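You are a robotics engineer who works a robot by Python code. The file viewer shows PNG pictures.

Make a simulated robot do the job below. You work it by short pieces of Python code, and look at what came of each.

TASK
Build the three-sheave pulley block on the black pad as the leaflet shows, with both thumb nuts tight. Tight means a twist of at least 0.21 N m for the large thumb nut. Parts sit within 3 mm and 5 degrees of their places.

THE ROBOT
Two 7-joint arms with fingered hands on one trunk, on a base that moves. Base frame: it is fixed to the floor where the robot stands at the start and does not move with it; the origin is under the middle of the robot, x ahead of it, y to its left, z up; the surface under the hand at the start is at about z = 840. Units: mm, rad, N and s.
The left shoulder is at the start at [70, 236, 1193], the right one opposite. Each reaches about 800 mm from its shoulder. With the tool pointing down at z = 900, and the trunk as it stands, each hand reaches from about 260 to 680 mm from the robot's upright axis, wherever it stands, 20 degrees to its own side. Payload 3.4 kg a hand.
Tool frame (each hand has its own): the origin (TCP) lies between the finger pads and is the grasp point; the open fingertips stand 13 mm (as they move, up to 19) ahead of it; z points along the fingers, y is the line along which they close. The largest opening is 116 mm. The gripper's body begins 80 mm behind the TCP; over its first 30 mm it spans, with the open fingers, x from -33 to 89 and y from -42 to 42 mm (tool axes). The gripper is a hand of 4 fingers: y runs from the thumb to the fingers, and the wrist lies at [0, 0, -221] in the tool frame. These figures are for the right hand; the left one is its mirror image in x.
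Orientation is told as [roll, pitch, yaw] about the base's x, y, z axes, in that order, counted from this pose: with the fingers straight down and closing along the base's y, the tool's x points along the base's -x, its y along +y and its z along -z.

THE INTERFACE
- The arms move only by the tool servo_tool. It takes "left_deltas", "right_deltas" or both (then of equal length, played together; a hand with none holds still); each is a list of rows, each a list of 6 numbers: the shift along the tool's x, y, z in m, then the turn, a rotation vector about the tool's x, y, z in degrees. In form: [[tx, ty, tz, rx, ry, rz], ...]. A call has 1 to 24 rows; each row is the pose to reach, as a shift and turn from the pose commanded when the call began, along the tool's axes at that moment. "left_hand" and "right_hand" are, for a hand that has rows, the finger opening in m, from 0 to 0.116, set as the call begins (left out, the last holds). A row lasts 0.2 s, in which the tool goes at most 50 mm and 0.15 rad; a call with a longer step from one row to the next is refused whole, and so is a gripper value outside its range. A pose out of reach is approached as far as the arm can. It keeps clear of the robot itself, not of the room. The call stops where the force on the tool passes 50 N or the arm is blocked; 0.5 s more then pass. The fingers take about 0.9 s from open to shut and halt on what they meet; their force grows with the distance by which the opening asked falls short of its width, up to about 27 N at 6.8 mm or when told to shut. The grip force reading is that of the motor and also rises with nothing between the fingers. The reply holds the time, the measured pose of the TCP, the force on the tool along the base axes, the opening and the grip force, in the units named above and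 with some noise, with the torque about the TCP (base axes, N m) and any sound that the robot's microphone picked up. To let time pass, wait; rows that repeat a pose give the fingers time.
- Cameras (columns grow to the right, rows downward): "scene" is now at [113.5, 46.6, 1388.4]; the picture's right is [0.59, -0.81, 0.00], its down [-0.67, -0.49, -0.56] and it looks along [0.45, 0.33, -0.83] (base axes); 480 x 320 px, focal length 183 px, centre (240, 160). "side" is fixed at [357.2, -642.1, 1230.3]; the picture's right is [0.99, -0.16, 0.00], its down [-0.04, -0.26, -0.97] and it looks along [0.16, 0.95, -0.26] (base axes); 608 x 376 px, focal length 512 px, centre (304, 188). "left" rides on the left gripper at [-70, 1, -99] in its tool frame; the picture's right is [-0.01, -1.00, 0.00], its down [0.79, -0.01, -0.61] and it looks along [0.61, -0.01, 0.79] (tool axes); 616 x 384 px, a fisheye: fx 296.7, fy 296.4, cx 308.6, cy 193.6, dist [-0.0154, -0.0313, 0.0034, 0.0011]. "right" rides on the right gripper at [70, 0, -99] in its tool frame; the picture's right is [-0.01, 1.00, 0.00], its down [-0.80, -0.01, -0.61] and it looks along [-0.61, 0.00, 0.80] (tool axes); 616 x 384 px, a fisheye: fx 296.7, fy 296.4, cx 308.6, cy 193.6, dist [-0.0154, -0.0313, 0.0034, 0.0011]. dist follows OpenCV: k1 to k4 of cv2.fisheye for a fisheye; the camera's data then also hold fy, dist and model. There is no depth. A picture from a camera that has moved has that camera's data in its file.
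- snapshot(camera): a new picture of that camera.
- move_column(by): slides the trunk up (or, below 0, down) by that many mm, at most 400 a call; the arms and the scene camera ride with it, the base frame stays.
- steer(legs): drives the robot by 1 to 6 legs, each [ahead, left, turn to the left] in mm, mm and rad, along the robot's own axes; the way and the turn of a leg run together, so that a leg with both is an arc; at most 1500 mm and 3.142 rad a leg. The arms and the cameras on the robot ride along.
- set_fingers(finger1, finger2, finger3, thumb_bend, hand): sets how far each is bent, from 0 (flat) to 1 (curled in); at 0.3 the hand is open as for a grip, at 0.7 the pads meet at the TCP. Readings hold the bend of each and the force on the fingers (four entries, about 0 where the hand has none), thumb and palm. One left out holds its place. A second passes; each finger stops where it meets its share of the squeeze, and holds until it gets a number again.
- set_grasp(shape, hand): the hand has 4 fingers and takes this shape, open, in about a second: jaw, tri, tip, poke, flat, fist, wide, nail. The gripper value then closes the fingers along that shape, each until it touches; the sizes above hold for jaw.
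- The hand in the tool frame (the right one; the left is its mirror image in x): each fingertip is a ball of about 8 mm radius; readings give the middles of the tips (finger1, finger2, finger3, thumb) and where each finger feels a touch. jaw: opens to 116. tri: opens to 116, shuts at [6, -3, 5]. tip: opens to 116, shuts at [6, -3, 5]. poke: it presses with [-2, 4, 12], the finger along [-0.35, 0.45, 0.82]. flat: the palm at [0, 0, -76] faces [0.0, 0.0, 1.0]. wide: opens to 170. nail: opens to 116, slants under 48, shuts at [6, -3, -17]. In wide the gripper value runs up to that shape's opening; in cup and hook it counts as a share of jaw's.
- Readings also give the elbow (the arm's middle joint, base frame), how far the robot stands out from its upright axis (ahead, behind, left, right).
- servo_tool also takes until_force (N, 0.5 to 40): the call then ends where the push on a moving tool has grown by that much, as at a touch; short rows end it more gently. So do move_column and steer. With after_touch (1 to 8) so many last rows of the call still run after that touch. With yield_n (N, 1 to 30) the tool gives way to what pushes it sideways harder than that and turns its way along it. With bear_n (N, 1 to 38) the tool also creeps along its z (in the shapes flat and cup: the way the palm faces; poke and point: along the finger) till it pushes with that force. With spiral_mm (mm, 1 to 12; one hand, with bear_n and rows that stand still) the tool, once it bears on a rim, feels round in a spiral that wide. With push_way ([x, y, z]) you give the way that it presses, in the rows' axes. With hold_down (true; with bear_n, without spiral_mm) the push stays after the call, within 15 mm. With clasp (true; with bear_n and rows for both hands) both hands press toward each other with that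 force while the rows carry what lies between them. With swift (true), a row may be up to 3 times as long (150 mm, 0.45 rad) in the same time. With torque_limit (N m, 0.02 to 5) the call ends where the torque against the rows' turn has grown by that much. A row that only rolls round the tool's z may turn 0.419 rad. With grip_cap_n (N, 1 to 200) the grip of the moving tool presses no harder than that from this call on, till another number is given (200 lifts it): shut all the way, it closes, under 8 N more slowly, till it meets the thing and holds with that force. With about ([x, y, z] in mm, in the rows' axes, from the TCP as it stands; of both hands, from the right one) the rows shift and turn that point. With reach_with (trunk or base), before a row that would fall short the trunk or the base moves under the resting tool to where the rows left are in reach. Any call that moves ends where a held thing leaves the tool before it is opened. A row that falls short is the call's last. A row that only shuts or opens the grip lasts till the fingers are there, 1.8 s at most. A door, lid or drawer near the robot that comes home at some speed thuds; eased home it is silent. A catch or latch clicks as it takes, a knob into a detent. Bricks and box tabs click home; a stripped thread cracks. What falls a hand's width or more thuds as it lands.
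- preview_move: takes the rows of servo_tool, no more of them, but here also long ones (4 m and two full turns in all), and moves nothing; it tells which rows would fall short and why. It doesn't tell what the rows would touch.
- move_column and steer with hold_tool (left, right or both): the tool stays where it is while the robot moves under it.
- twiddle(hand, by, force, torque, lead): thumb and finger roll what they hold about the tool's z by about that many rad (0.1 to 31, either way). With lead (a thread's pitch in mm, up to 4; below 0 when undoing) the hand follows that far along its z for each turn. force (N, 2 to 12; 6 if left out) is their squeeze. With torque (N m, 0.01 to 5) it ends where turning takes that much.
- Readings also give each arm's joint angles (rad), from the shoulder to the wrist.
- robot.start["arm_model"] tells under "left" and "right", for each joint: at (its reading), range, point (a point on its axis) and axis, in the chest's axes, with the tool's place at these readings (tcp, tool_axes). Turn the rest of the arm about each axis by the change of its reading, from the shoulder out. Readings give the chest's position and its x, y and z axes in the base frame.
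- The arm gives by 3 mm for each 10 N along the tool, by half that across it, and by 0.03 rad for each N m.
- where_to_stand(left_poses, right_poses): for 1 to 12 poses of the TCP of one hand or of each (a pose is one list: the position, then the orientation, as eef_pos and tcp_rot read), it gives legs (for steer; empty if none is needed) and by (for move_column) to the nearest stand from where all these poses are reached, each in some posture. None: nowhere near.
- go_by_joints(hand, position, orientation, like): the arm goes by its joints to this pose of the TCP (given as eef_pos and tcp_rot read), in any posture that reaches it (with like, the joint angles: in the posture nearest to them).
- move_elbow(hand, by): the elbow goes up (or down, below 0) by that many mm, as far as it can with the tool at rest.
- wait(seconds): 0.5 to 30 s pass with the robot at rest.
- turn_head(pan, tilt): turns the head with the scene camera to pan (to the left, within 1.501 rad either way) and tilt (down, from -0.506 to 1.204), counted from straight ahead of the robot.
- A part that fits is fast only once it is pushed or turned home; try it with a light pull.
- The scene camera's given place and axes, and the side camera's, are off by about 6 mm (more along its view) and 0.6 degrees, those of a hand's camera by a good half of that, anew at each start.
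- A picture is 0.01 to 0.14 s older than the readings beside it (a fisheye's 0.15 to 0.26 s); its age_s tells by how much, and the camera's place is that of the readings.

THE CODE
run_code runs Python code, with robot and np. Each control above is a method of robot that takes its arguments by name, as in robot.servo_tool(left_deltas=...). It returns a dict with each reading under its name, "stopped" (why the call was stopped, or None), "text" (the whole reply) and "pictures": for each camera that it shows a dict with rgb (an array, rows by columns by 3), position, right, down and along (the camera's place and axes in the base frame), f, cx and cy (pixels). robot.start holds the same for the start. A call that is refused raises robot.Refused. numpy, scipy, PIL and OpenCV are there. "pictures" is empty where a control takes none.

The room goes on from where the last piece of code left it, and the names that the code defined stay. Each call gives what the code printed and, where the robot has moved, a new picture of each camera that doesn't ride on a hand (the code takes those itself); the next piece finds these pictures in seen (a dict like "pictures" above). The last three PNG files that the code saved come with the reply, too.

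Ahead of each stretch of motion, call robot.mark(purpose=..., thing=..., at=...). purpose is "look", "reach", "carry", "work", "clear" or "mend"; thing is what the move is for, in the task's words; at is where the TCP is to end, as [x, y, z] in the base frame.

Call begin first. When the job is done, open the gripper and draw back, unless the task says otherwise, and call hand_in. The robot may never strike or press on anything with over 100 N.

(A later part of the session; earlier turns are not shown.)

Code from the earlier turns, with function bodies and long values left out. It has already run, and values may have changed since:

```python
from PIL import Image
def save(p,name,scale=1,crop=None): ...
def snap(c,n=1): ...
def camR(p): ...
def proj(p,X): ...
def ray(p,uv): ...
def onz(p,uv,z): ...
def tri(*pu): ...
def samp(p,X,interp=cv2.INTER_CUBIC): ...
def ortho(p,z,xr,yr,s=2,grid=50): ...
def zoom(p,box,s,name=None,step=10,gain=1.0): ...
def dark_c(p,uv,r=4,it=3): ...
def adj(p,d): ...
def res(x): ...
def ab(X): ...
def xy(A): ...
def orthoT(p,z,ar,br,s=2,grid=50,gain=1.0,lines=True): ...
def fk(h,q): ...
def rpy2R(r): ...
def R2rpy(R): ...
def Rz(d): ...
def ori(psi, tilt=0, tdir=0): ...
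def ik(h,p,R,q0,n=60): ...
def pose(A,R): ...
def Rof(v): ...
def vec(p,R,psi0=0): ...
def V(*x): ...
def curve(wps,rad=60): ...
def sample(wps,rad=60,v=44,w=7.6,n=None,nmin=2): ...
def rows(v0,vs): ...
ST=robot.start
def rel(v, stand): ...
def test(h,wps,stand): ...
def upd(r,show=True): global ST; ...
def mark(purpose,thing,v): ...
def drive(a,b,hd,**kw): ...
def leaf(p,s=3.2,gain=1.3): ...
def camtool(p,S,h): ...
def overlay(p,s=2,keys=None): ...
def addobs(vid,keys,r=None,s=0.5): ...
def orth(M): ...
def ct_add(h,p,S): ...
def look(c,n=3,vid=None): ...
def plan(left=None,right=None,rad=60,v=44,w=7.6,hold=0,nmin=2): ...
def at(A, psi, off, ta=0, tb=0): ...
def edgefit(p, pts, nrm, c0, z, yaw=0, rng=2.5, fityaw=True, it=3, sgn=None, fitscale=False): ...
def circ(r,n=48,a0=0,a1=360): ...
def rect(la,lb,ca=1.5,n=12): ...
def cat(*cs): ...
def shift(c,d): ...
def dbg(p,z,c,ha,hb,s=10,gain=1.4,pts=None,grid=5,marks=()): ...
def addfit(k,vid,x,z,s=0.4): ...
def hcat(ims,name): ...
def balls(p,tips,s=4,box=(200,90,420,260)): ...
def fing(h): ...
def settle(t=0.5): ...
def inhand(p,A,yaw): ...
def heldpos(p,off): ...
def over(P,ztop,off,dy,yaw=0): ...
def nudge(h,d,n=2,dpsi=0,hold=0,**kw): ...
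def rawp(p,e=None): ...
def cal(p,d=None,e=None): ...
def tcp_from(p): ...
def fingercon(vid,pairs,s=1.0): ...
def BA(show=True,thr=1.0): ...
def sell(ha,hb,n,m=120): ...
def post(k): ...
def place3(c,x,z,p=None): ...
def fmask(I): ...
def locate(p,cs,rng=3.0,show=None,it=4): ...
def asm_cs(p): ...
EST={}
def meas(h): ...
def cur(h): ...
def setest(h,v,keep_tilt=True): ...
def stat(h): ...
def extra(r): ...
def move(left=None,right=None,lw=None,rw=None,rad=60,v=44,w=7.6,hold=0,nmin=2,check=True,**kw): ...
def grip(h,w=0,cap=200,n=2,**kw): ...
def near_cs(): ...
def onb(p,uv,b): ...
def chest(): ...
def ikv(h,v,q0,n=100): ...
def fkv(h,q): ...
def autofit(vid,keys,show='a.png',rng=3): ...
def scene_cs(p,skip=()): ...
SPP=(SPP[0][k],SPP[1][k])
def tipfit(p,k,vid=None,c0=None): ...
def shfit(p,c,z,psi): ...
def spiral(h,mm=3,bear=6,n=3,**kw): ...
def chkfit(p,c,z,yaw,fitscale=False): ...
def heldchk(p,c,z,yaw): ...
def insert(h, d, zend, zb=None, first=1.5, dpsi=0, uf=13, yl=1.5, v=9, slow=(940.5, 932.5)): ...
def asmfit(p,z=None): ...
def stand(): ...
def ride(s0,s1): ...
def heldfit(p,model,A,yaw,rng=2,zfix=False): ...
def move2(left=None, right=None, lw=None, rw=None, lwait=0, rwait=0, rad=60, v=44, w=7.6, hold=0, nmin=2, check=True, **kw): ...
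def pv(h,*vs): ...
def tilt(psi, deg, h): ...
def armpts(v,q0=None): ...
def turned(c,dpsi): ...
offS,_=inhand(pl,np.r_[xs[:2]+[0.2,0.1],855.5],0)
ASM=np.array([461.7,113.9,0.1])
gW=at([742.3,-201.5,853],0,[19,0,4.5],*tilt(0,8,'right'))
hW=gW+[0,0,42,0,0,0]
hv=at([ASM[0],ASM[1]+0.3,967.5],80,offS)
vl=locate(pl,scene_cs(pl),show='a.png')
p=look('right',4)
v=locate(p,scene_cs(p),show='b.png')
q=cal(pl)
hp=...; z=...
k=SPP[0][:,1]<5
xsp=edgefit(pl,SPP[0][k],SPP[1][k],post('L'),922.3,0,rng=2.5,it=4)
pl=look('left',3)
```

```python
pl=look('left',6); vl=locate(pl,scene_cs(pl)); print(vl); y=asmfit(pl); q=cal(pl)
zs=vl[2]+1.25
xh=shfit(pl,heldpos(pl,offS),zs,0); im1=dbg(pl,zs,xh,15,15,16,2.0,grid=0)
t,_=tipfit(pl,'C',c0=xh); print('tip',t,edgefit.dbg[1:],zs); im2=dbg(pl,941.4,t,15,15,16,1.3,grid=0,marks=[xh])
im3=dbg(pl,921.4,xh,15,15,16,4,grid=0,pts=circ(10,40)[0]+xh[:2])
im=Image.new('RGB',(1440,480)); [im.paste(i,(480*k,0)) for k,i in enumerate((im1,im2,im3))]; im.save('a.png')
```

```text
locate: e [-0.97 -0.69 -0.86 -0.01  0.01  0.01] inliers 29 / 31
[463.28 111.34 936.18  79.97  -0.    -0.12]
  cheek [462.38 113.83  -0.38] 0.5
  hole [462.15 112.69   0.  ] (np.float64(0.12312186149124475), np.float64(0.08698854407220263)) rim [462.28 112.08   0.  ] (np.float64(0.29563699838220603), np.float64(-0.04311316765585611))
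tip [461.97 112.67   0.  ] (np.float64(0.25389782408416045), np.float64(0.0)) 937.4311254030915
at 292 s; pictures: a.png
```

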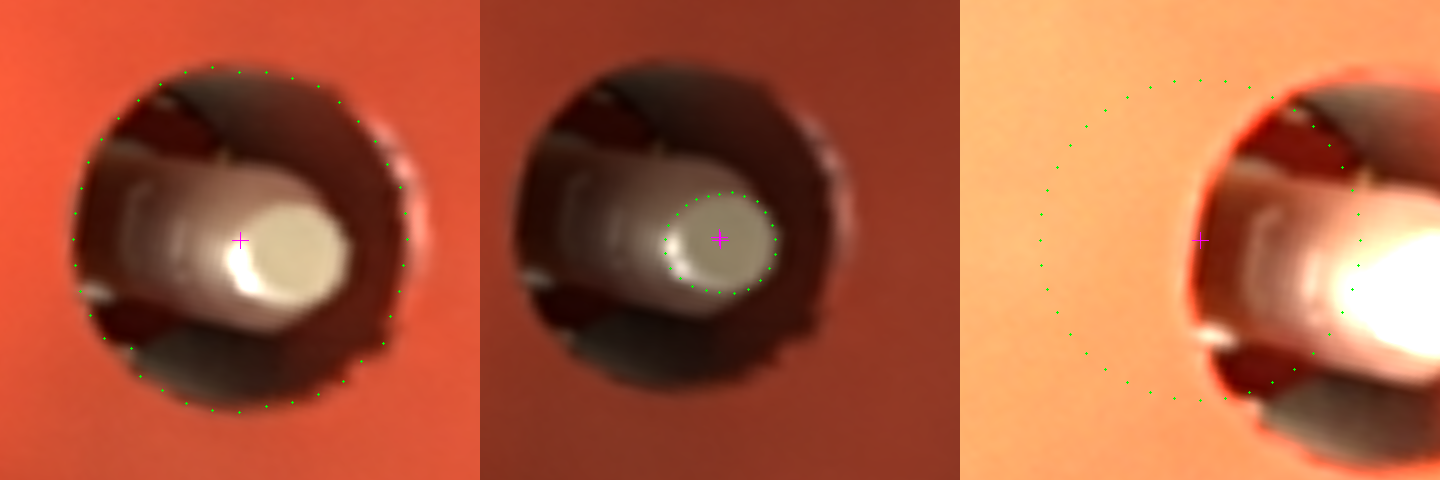

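```python
e=cur('left'); print(e); e[2]=936.3; EST['left']=e
r=insert('left',np.array([-0.65,0.1]),919.6,zb=921.6,first=-0.8,uf=12,slow=(922,918.5))
pl=look('left',3); Image.fromarray(np.clip(pl['rgb']*1.3,0,255).astype(np.uint8)).resize((1232,768),Image.LANCZOS).save('a.png')
zoom(look('side',2),(170,170,300,290),7,'b.png',gain=1.3)
```

```text
[463.25 112.41 937.46  79.84   0.     0.  ]
left t 294.0 [464.4, 111.9, 937.4, 79.9, -0.0, -0.1] F [-1.2  0.2  1.7] T [-0.   -0.01  0.03] w 63.1 g 15.8 stop stopped in row 6 (left hand): the force on the tool changed by as much as was asked; the commanded pose now lies on the row's line, as far along as the tool got
["stopped in row 6 (left hand): the force on the tool changed by as much as was asked; the commanded pose now lies on the row's line, as far along as the tool got"]
  tip tips [[-18.3, 42.1, 5.0], [18.4, 41.5, 4.0], [19.3, -38.9, 5.0], [-18.5, -38.3, 4.7]] bend [0.47, 0.48, 0.49, 0.49] ff [15.7, 16.1, 15.3, 0.0, 16.3, 0.0] [('left_touch', [[-17.4, 37.7, 5.4], [17.4, 35.8, 4.4], [16.2, -34.1, 5.4], [-17.4, -35.9, 5.1]])]
at 294 s; pictures: scene, side, a.png, b.png
```

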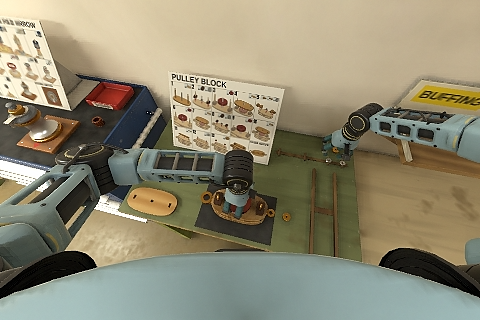

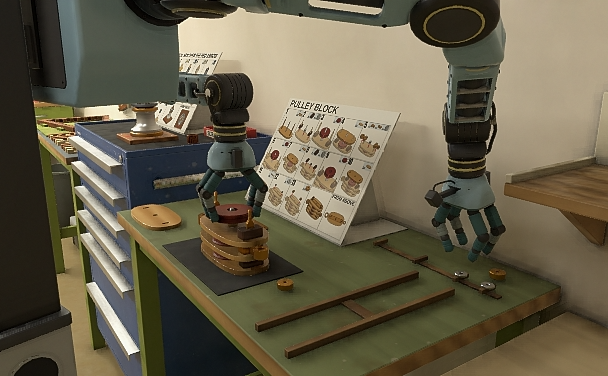

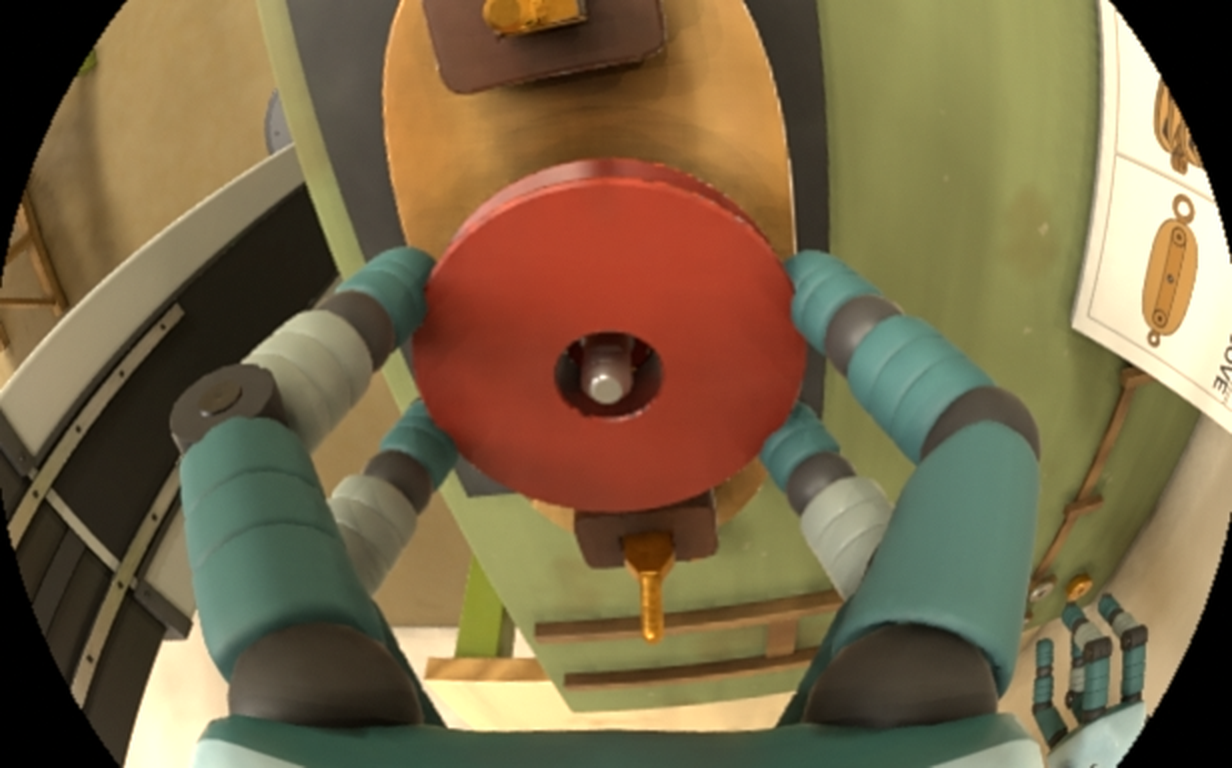

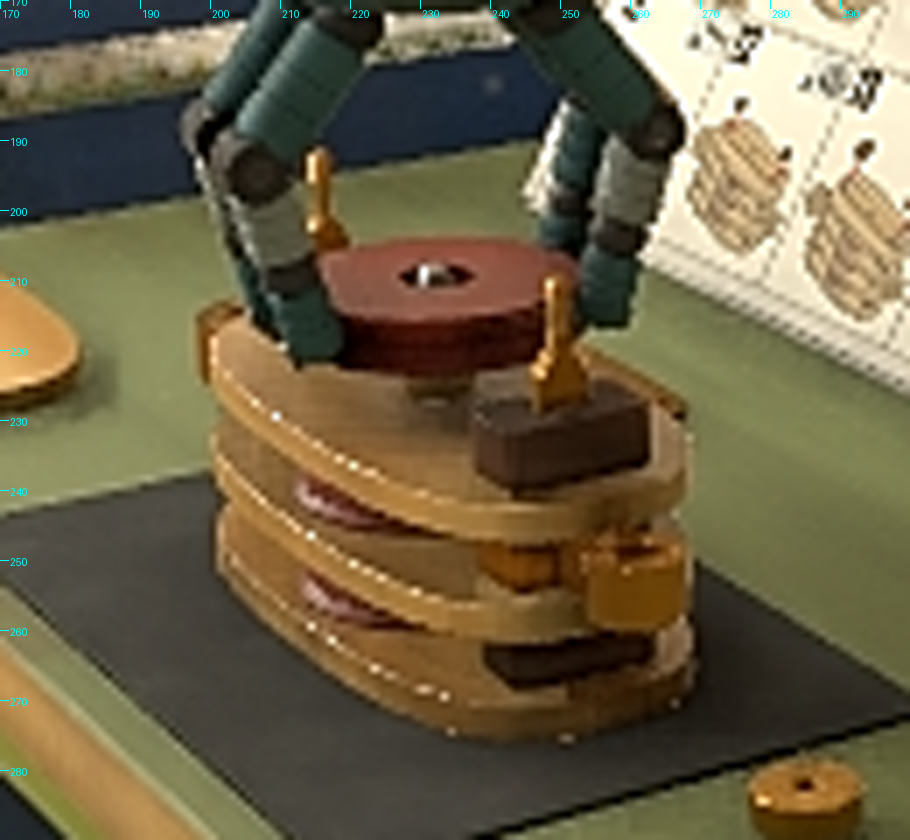

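```python
v0=cur('left'); v0[2]=936.2; t=v0.copy(); t[:2]+=[-0.9,0.1]
zs=[937.7,937.7,936.7,935.7,934.7,933.7,932,927,922,919.6]
vs=[np.r_[t[:2],z,t[3:]] for z in zs]
r=upd(robot.servo_tool(left_deltas=rows(v0,vs),until_force=12)); m=stat('left'); extra(r)
t[2]=919.6 if not r['stopped'] else m[2]-1.2; EST['left']=t
pl=look('left',3); Image.fromarray(np.clip(pl['rgb']*1.3,0,255).astype(np.uint8)).resize((1232,768),Image.LANCZOS).save('a.png')
zoom(look('side',2),(170,170,300,290),7,'b.png',gain=1.3)
```

```text
left t 296.2 [463.1, 112.4, 937.6, 79.9, -0.1, -0.2] F [-0.9  0.4  1. ] T [-0.02  0.04 -0.01] w 63.1 g 16.1 stop stopped in row 9 (left hand): the force on the tool changed by as much as was asked; the commanded pose now lies on the row's line, as far along as the tool got
["stopped in row 9 (left hand): the force on the tool changed by as much as was asked; the commanded pose now lies on the row's line, as far along as the tool got"]
at 296 s; pictures: scene, side, a.png, b.png
```

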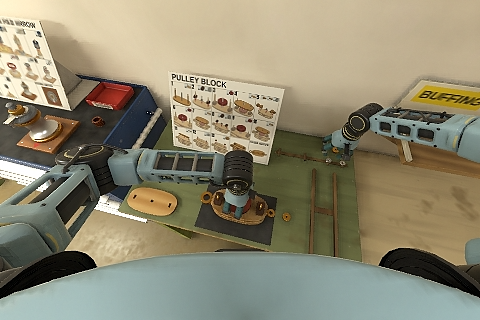

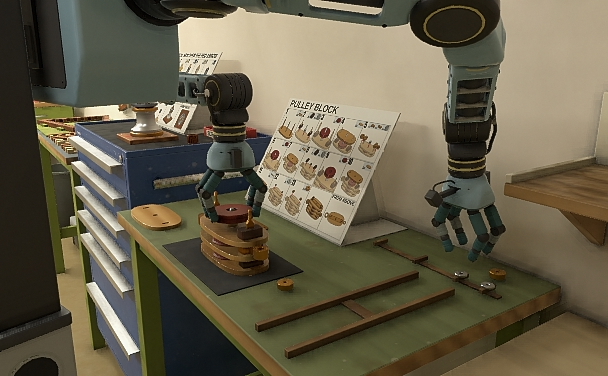

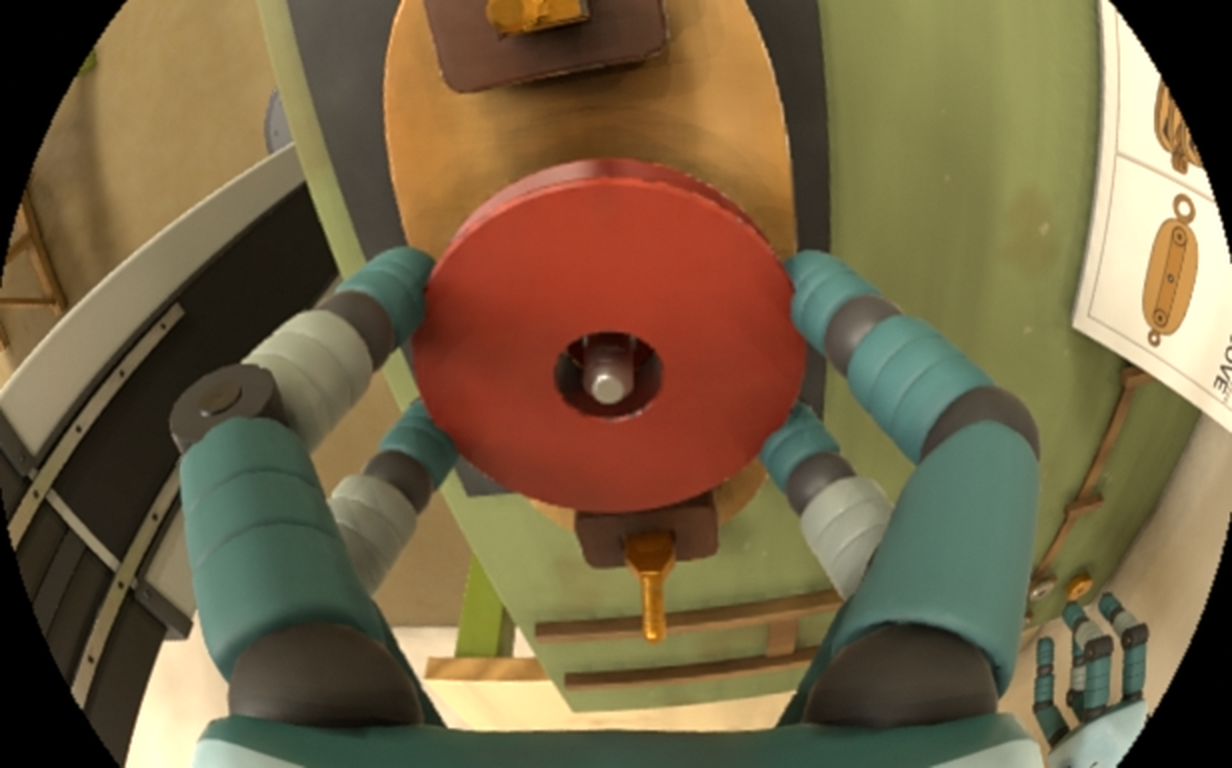

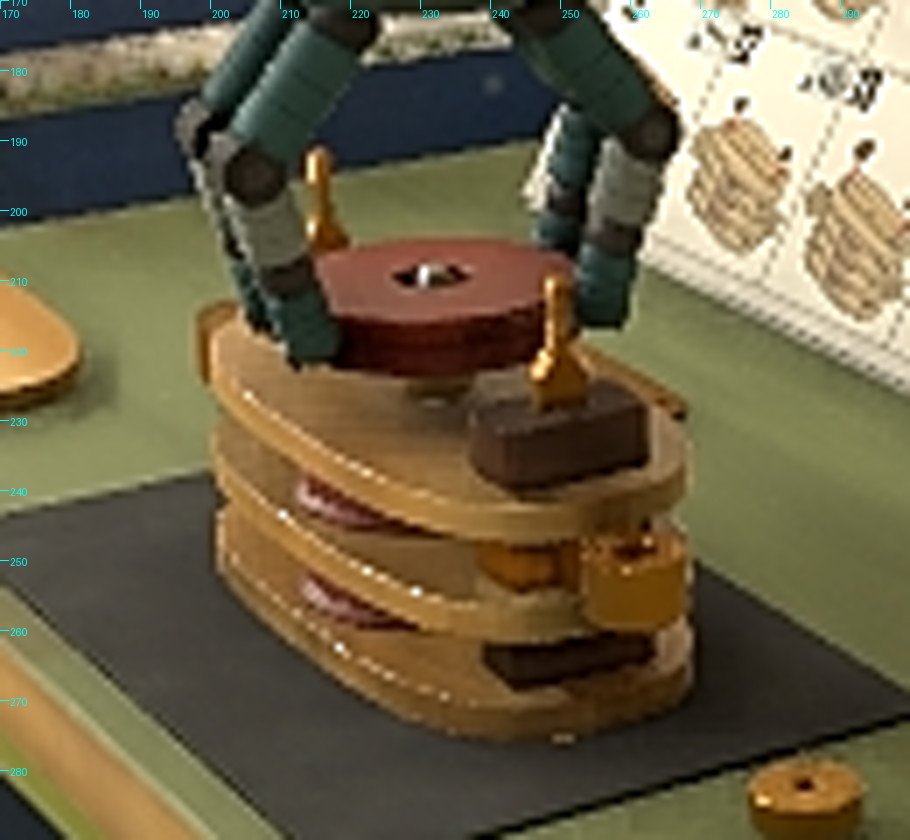

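```python
pl=look('left',16); vl=locate(pl,scene_cs(pl)); print(vl); y=asmfit(pl); q=cal(pl)
zs=vl[2]+1.25
xh=shfit(pl,heldpos(pl,offS),zs,0)
t,_=tipfit(pl,'C',c0=xh); print('tip',t,edgefit.dbg[1:],zs)
a=np.clip(np.asarray(pl['rgb'],np.float32)/255,0,1)**0.55*255
p3=dict(pl); p3['rgb']=a
zoom(p3,(272,160,337,215),18,'a.png')
dbg(pl,922.3,post('L')-[0,6],30,20,14,1.8,pts=[],grid=2).save('b.png')
print(ab(q['position']))
```

```text
locate: e [-0.54 -0.78 -1.07 -0.01  0.01  0.02] inliers 22 / 33
[463.08 111.65 936.23  79.82  -0.1   -0.23]
  cheek [462.08 112.75  -0.69] 0.41
  hole [461.95 113.     0.  ] (np.float64(0.10615315699066957), np.float64(0.1094473374992899)) rim [461.93 112.23   0.  ] (np.float64(0.2924130165434019), np.float64(0.040379891828586006))
tip [462.32 112.83   0.  ] (np.float64(0.16156380966737993), np.float64(0.0)) 937.4780614255594
[ 475.34  180.91 1031.82]
at 296 s; pictures: a.png, b.png
```

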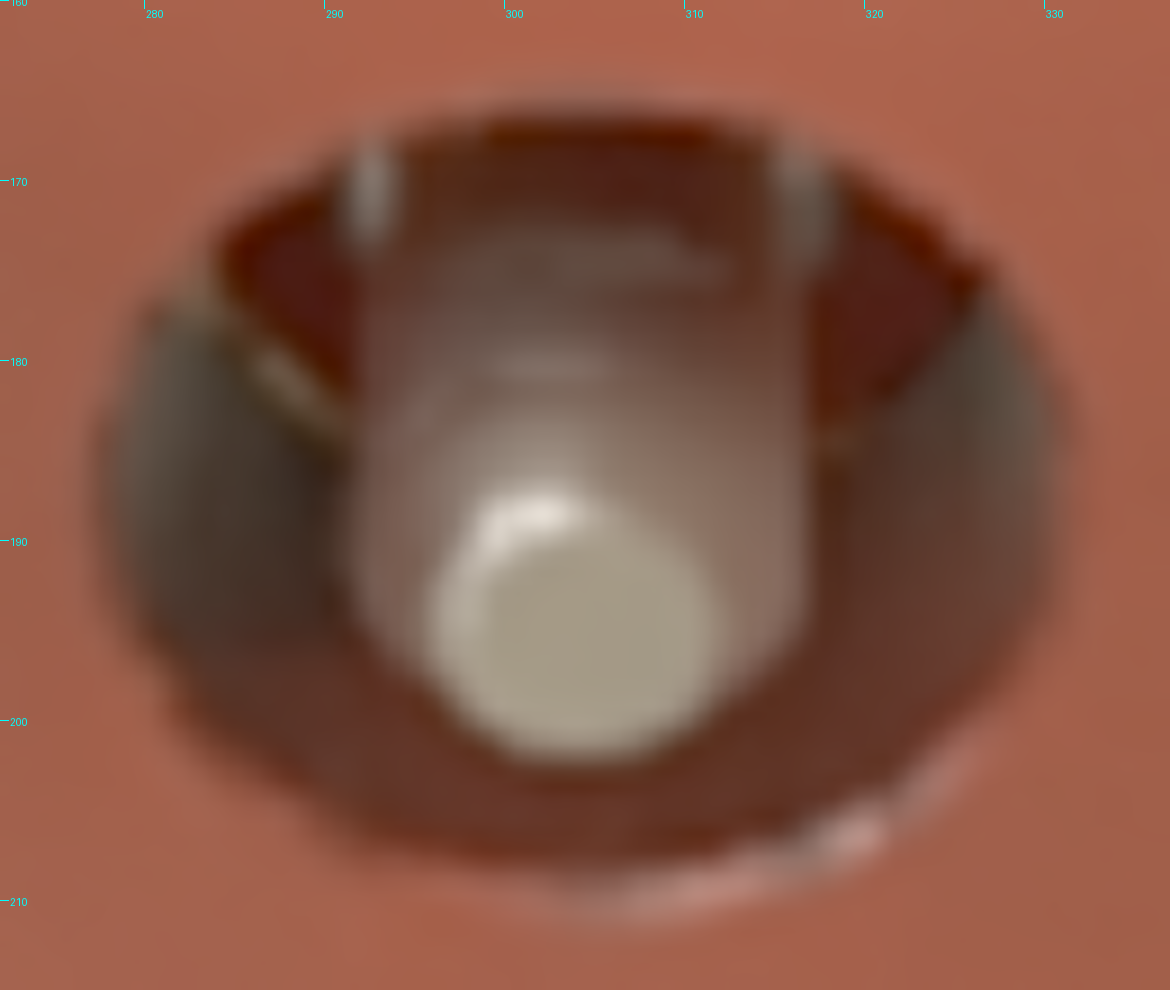

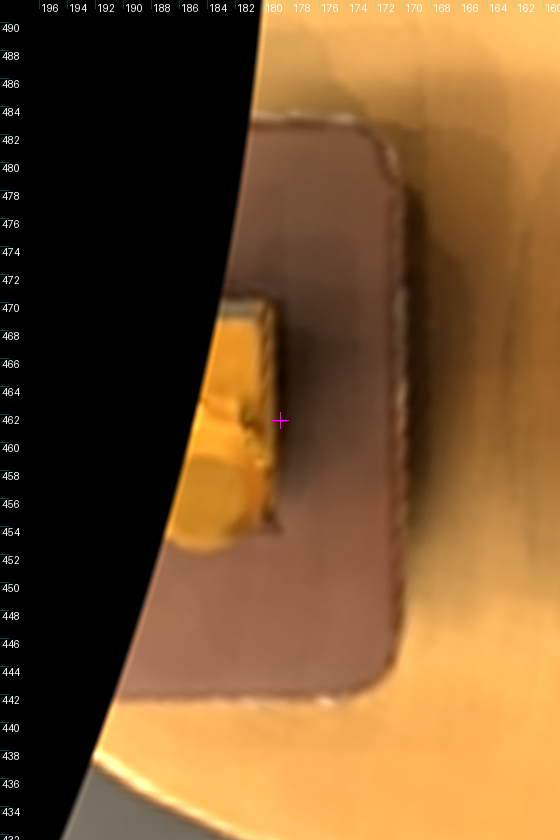

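```python
v0=cur('left'); v0[2]=936.2; t=v0.copy(); t[:2]+=[0.3,0.95]
zs=[937.7,937.7,936.7,935.7,934.7,933.7,932,927,922,919.6]
vs=[np.r_[t[:2],z,t[3:]] for z in zs]
r=upd(robot.servo_tool(left_deltas=rows(v0,vs),until_force=12)); m=stat('left'); extra(r)
t[2]=919.6 if not r['stopped'] else m[2]-1.2; EST['left']=t
pl=look('left',8); Image.fromarray(np.clip(pl['rgb']*1.3,0,255).astype(np.uint8)).resize((1232,768),Image.LANCZOS).save('a.png')
zoom(look('side',2),(170,170,300,290),7,'b.png',gain=1.3)
```

```text
left t 298.4 [463.3, 112.5, 937.8, 79.9, 0.0, -0.1] F [-0.6 -0.2  1. ] T [-0.03  0.03  0.02] w 63.1 g 16.5 stop stopped in row 9 (left hand): the force on the tool changed by as much as was asked; the commanded pose now lies on the row's line, as far along as the tool got
["stopped in row 9 (left hand): the force on the tool changed by as much as was asked; the commanded pose now lies on the row's line, as far along as the tool got"]
at 298 s; pictures: scene, side, a.png, b.png
```

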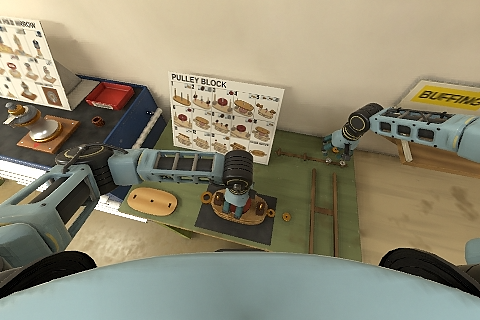

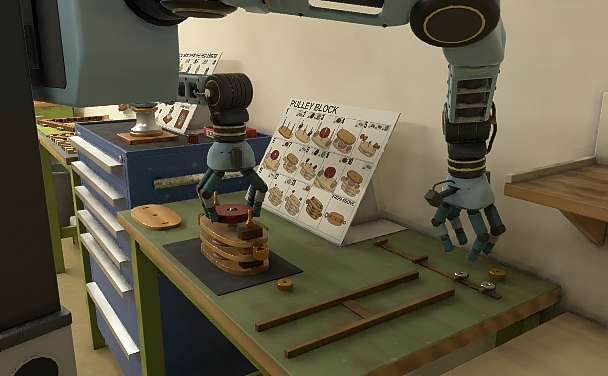

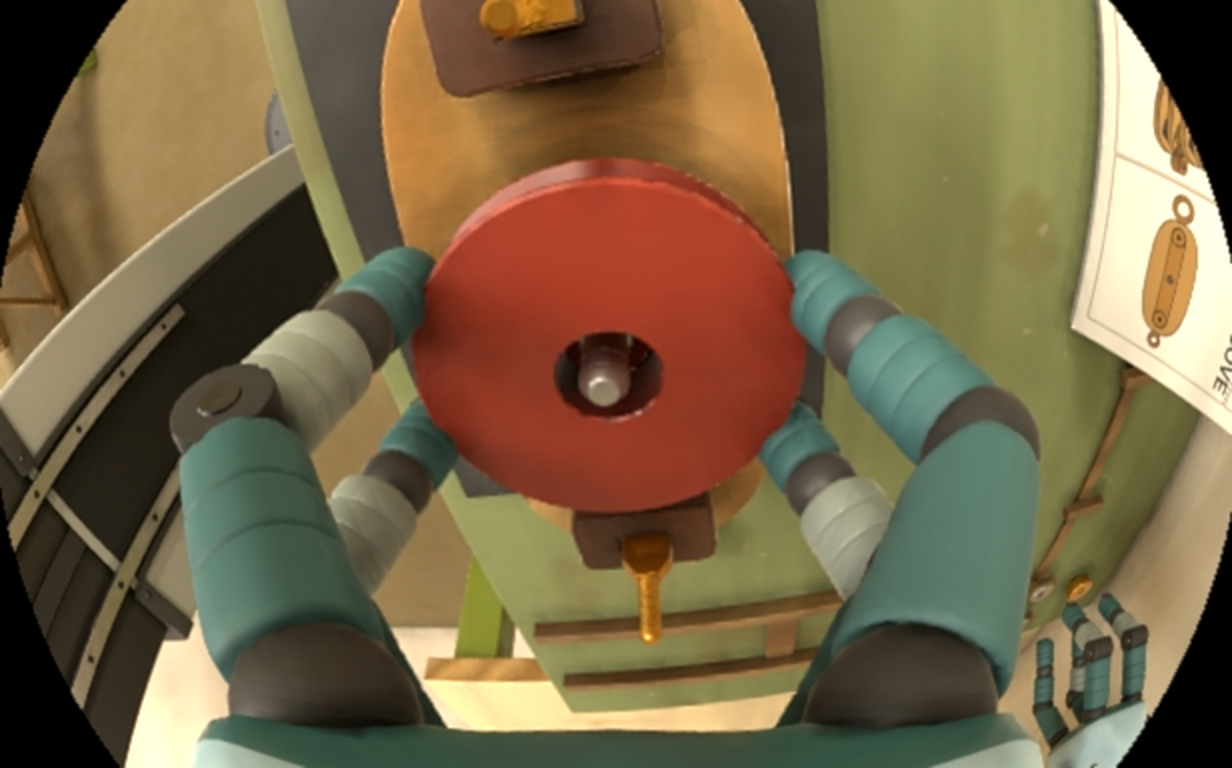

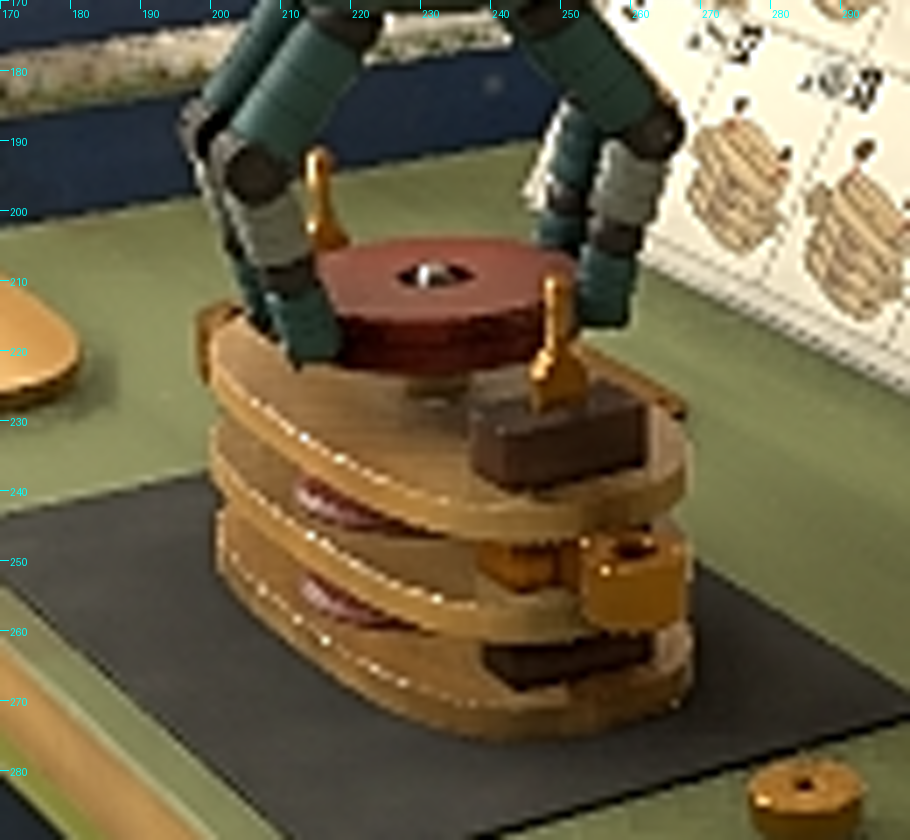

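```python
pl=look('left',20); vl=locate(pl,scene_cs(pl)); print(vl); q=cal(pl)
zs=vl[2]+1.25
xh=shfit(pl,heldpos(pl,offS),zs,0)
t,_=tipfit(pl,'C',c0=xh); print('tip',t,edgefit.dbg[1:],zs)
p3=dict(pl); p3['rgb']=np.clip(np.asarray(pl['rgb'],np.float32)/255,0,1)**0.55*255
zoom(p3,(272,160,337,215),18,'a.png')
zoom(look('side',10),(205,195,262,240),18,'b.png',gain=1.5)
```

```text
locate: e [ 0.06 -1.16 -1.48 -0.02 -0.    0.01] inliers 27 / 33
[463.27 111.89 936.4   79.95   0.08  -0.16]
  hole [462.15 113.19   0.  ] (np.float64(0.15126097656560655), np.float64(0.09652331119070924)) rim [462.22 112.54   0.  ] (np.float64(0.25171043051060027), np.float64(0.018898747454743674))
tip [461.27 112.56   0.  ] (np.float64(0.20616837232038387), np.float64(0.0)) 937.6461214046922
at 298 s; pictures: a.png, b.png
```

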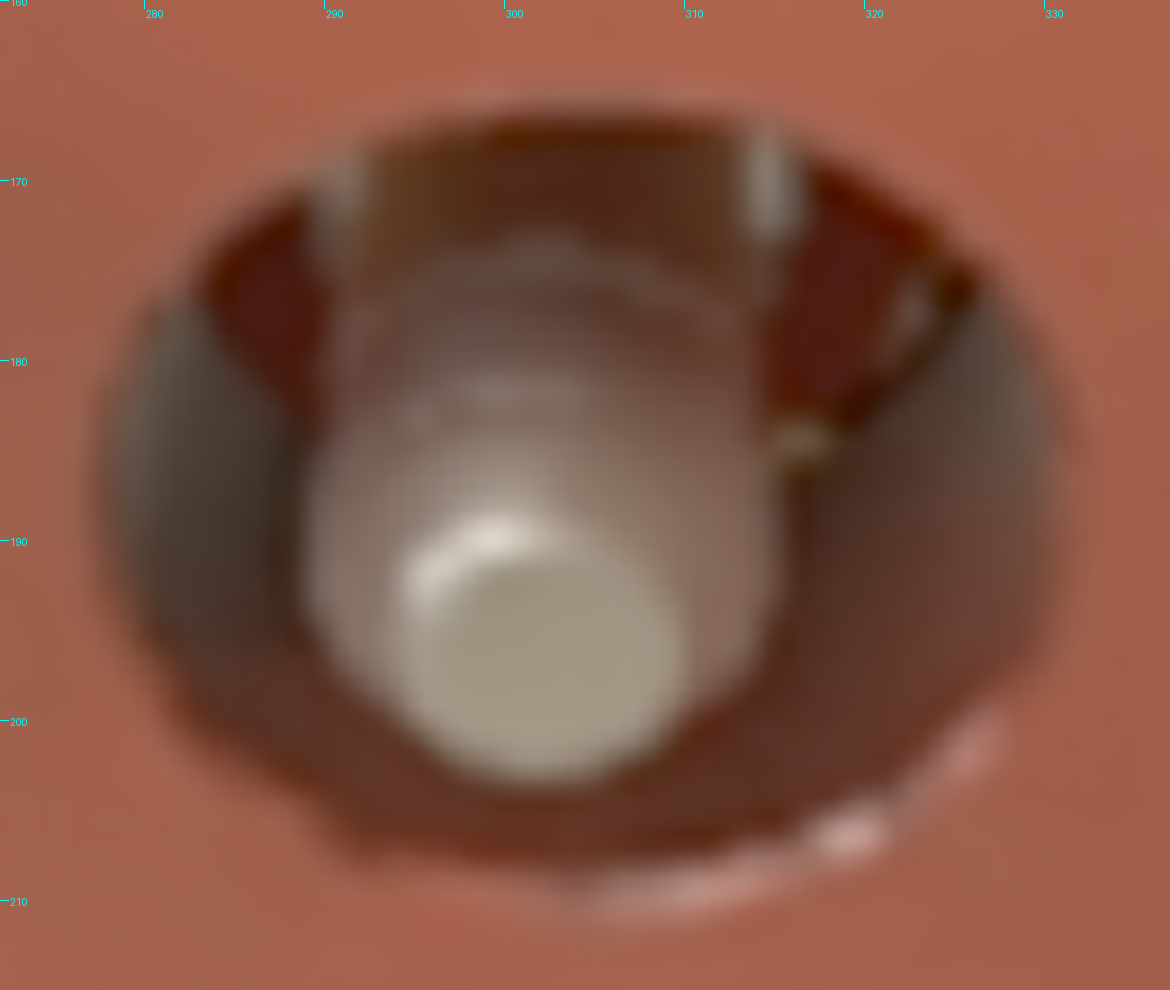

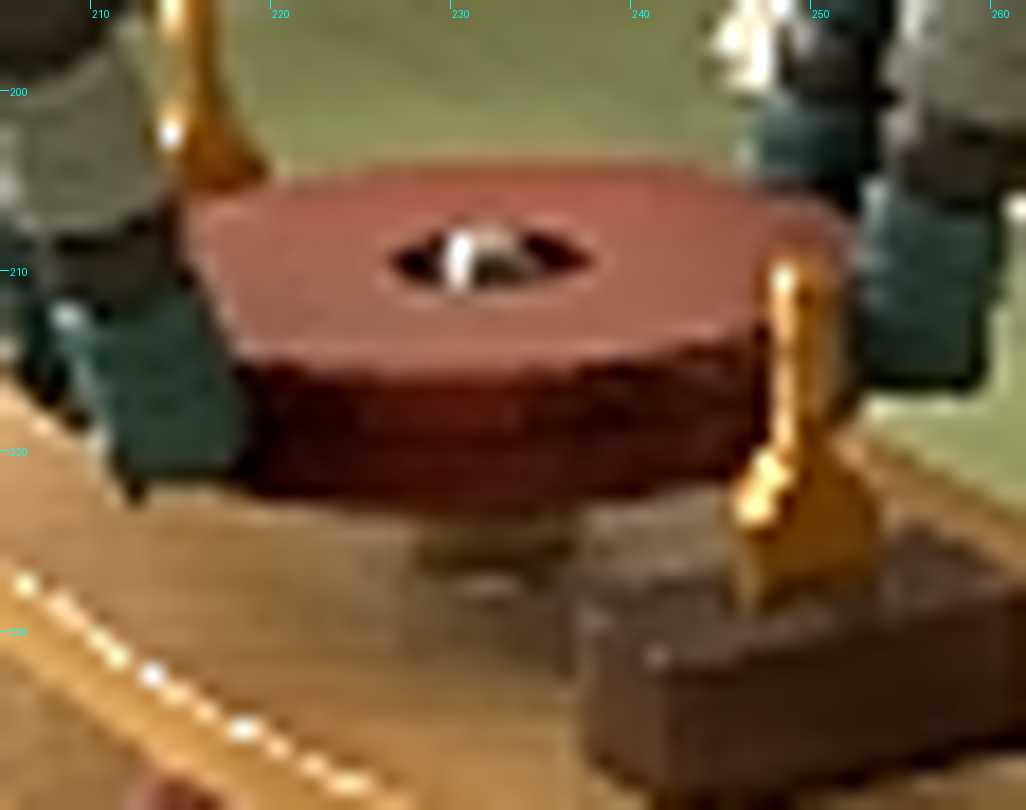

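```python
v0=cur('left'); v0[2]=936.2; t=v0.copy(); t[:2]+=[-0.8,-0.75]
vs=[np.r_[t[:2],936.3,t[3:]]]
for k,an in enumerate(np.radians(np.arange(225,225+361,60))):
    vs.append(np.r_[t[:2]+0.6*np.array([np.cos(an),np.sin(an)]),936.0-0.22*k,t[3:]])
vs+=[np.r_[t[:2],z,t[3:]] for z in (934,932.5,927,922,919.6)]
r=upd(robot.servo_tool(left_deltas=rows(v0,vs),until_force=12)); m=stat('left'); extra(r)
t[2]=919.6 if not r['stopped'] else m[2]-1.2; EST['left']=t
pl=look('left',8); Image.fromarray(np.clip(pl['rgb']*1.3,0,255).astype(np.uint8)).resize((1232,768),Image.LANCZOS).save('a.png')
zoom(look('side',2),(170,170,300,290),7,'b.png',gain=1.3)
```

```text
left t 301.4 [461.7, 111.5, 937.0, 79.9, 0.0, -0.1] F [ 1.5 -0.1  0.9] T [ 0.   -0.01 -0.02] w 63.1 g 15.8 stop stopped in row 12 (left hand): the force on the tool changed by as much as was asked; the commanded pose now lies on the row's line, as far along as the tool got
["stopped in row 12 (left hand): the force on the tool changed by as much as was asked; the commanded pose now lies on the row's line, as far along as the tool got"]
at 301 s; pictures: scene, side, a.png, b.png
```

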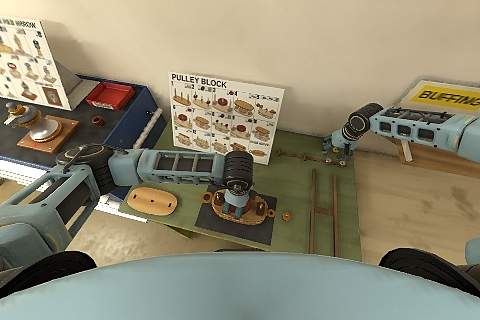

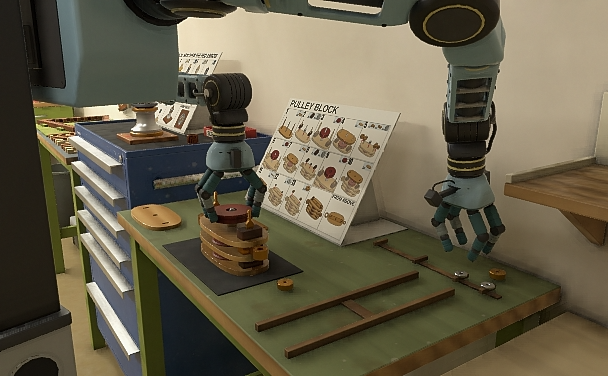

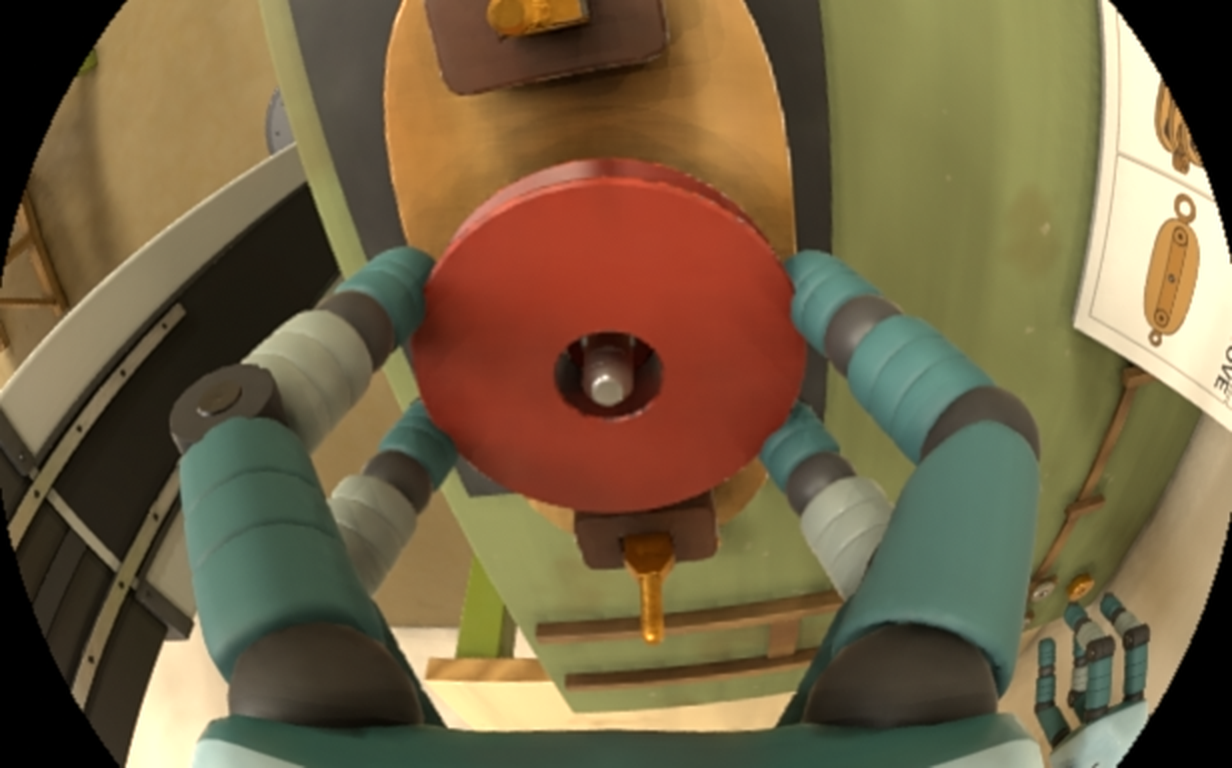

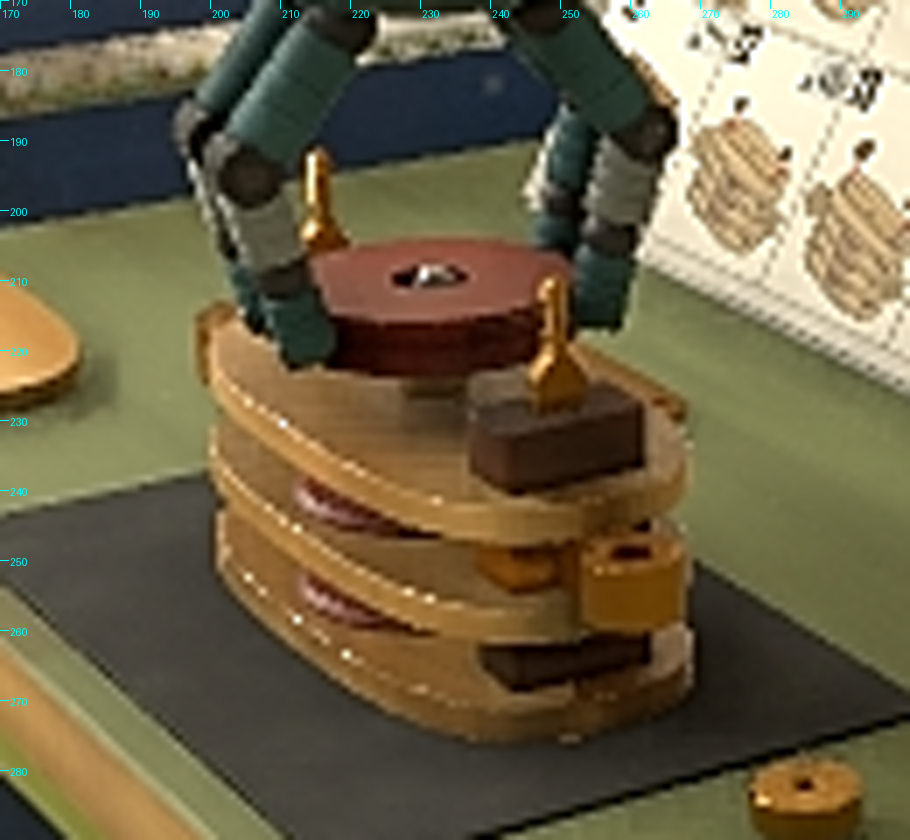

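```python
pl=look('left',24); vl=locate(pl,scene_cs(pl)); print(vl); q=cal(pl); y=asmfit(pl)
zs=vl[2]+1.25
xh=shfit(pl,heldpos(pl,offS),zs,0)
dbg(pl,zs,xh,46,46,10,1.6,pts=np.vstack([circ(40,90)[0]+xh[:2],circ(10.5,40)[0]+xh[:2]])).save('b.png')
t,_=tipfit(pl,'C',c0=xh); print('tip',t,edgefit.dbg[1:],zs)
p3=dict(pl); p3['rgb']=np.clip(np.asarray(pl['rgb'],np.float32)/255,0,1)**0.55*255
zoom(p3,(272,160,337,215),18,'a.png')
r=settle(1.0); stat('left'); fing('left')
```

```text
locate: e [ 0.1  -0.85 -0.83 -0.01 -0.    0.02] inliers 31 / 33
[461.91 110.74 935.77  79.93   0.08  -0.09]
  cheek [460.32 110.32  -1.34] 0.4
  hole [460.78 112.07   0.  ] (np.float64(0.10635229398168367), np.float64(0.14495424356699968)) rim [460.8  111.37   0.  ] (np.float64(0.2929156781688935), np.float64(0.051640300884115836))
tip [460.87 111.94   0.  ] (np.float64(0.19379470760258583), np.float64(0.0)) 937.0192803998102
left t 302.5 [461.7, 111.5, 937.0, 79.9, 0.1, -0.1] F [ 0.1 -0.   1.6] T [-0.02  0.02  0.  ] w 63.1 g 16.0 stop None
  tip tips [[-18.3, 42.1, 5.0], [18.4, 41.5, 4.0], [19.3, -38.9, 5.0], [-18.5, -38.3, 4.7]] bend [0.47, 0.48, 0.49, 0.49] ff [15.6, 16.0, 15.7, 0.1, 16.3, 0.0] [('left_touch', [[-17.0, 37.2, 5.2], [17.2, 35.6, 3.2], [16.4, -34.1, 4.9], [-17.2, -34.6, 5.3]])]
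at 302 s; pictures: scene, side, b.png, a.png
```

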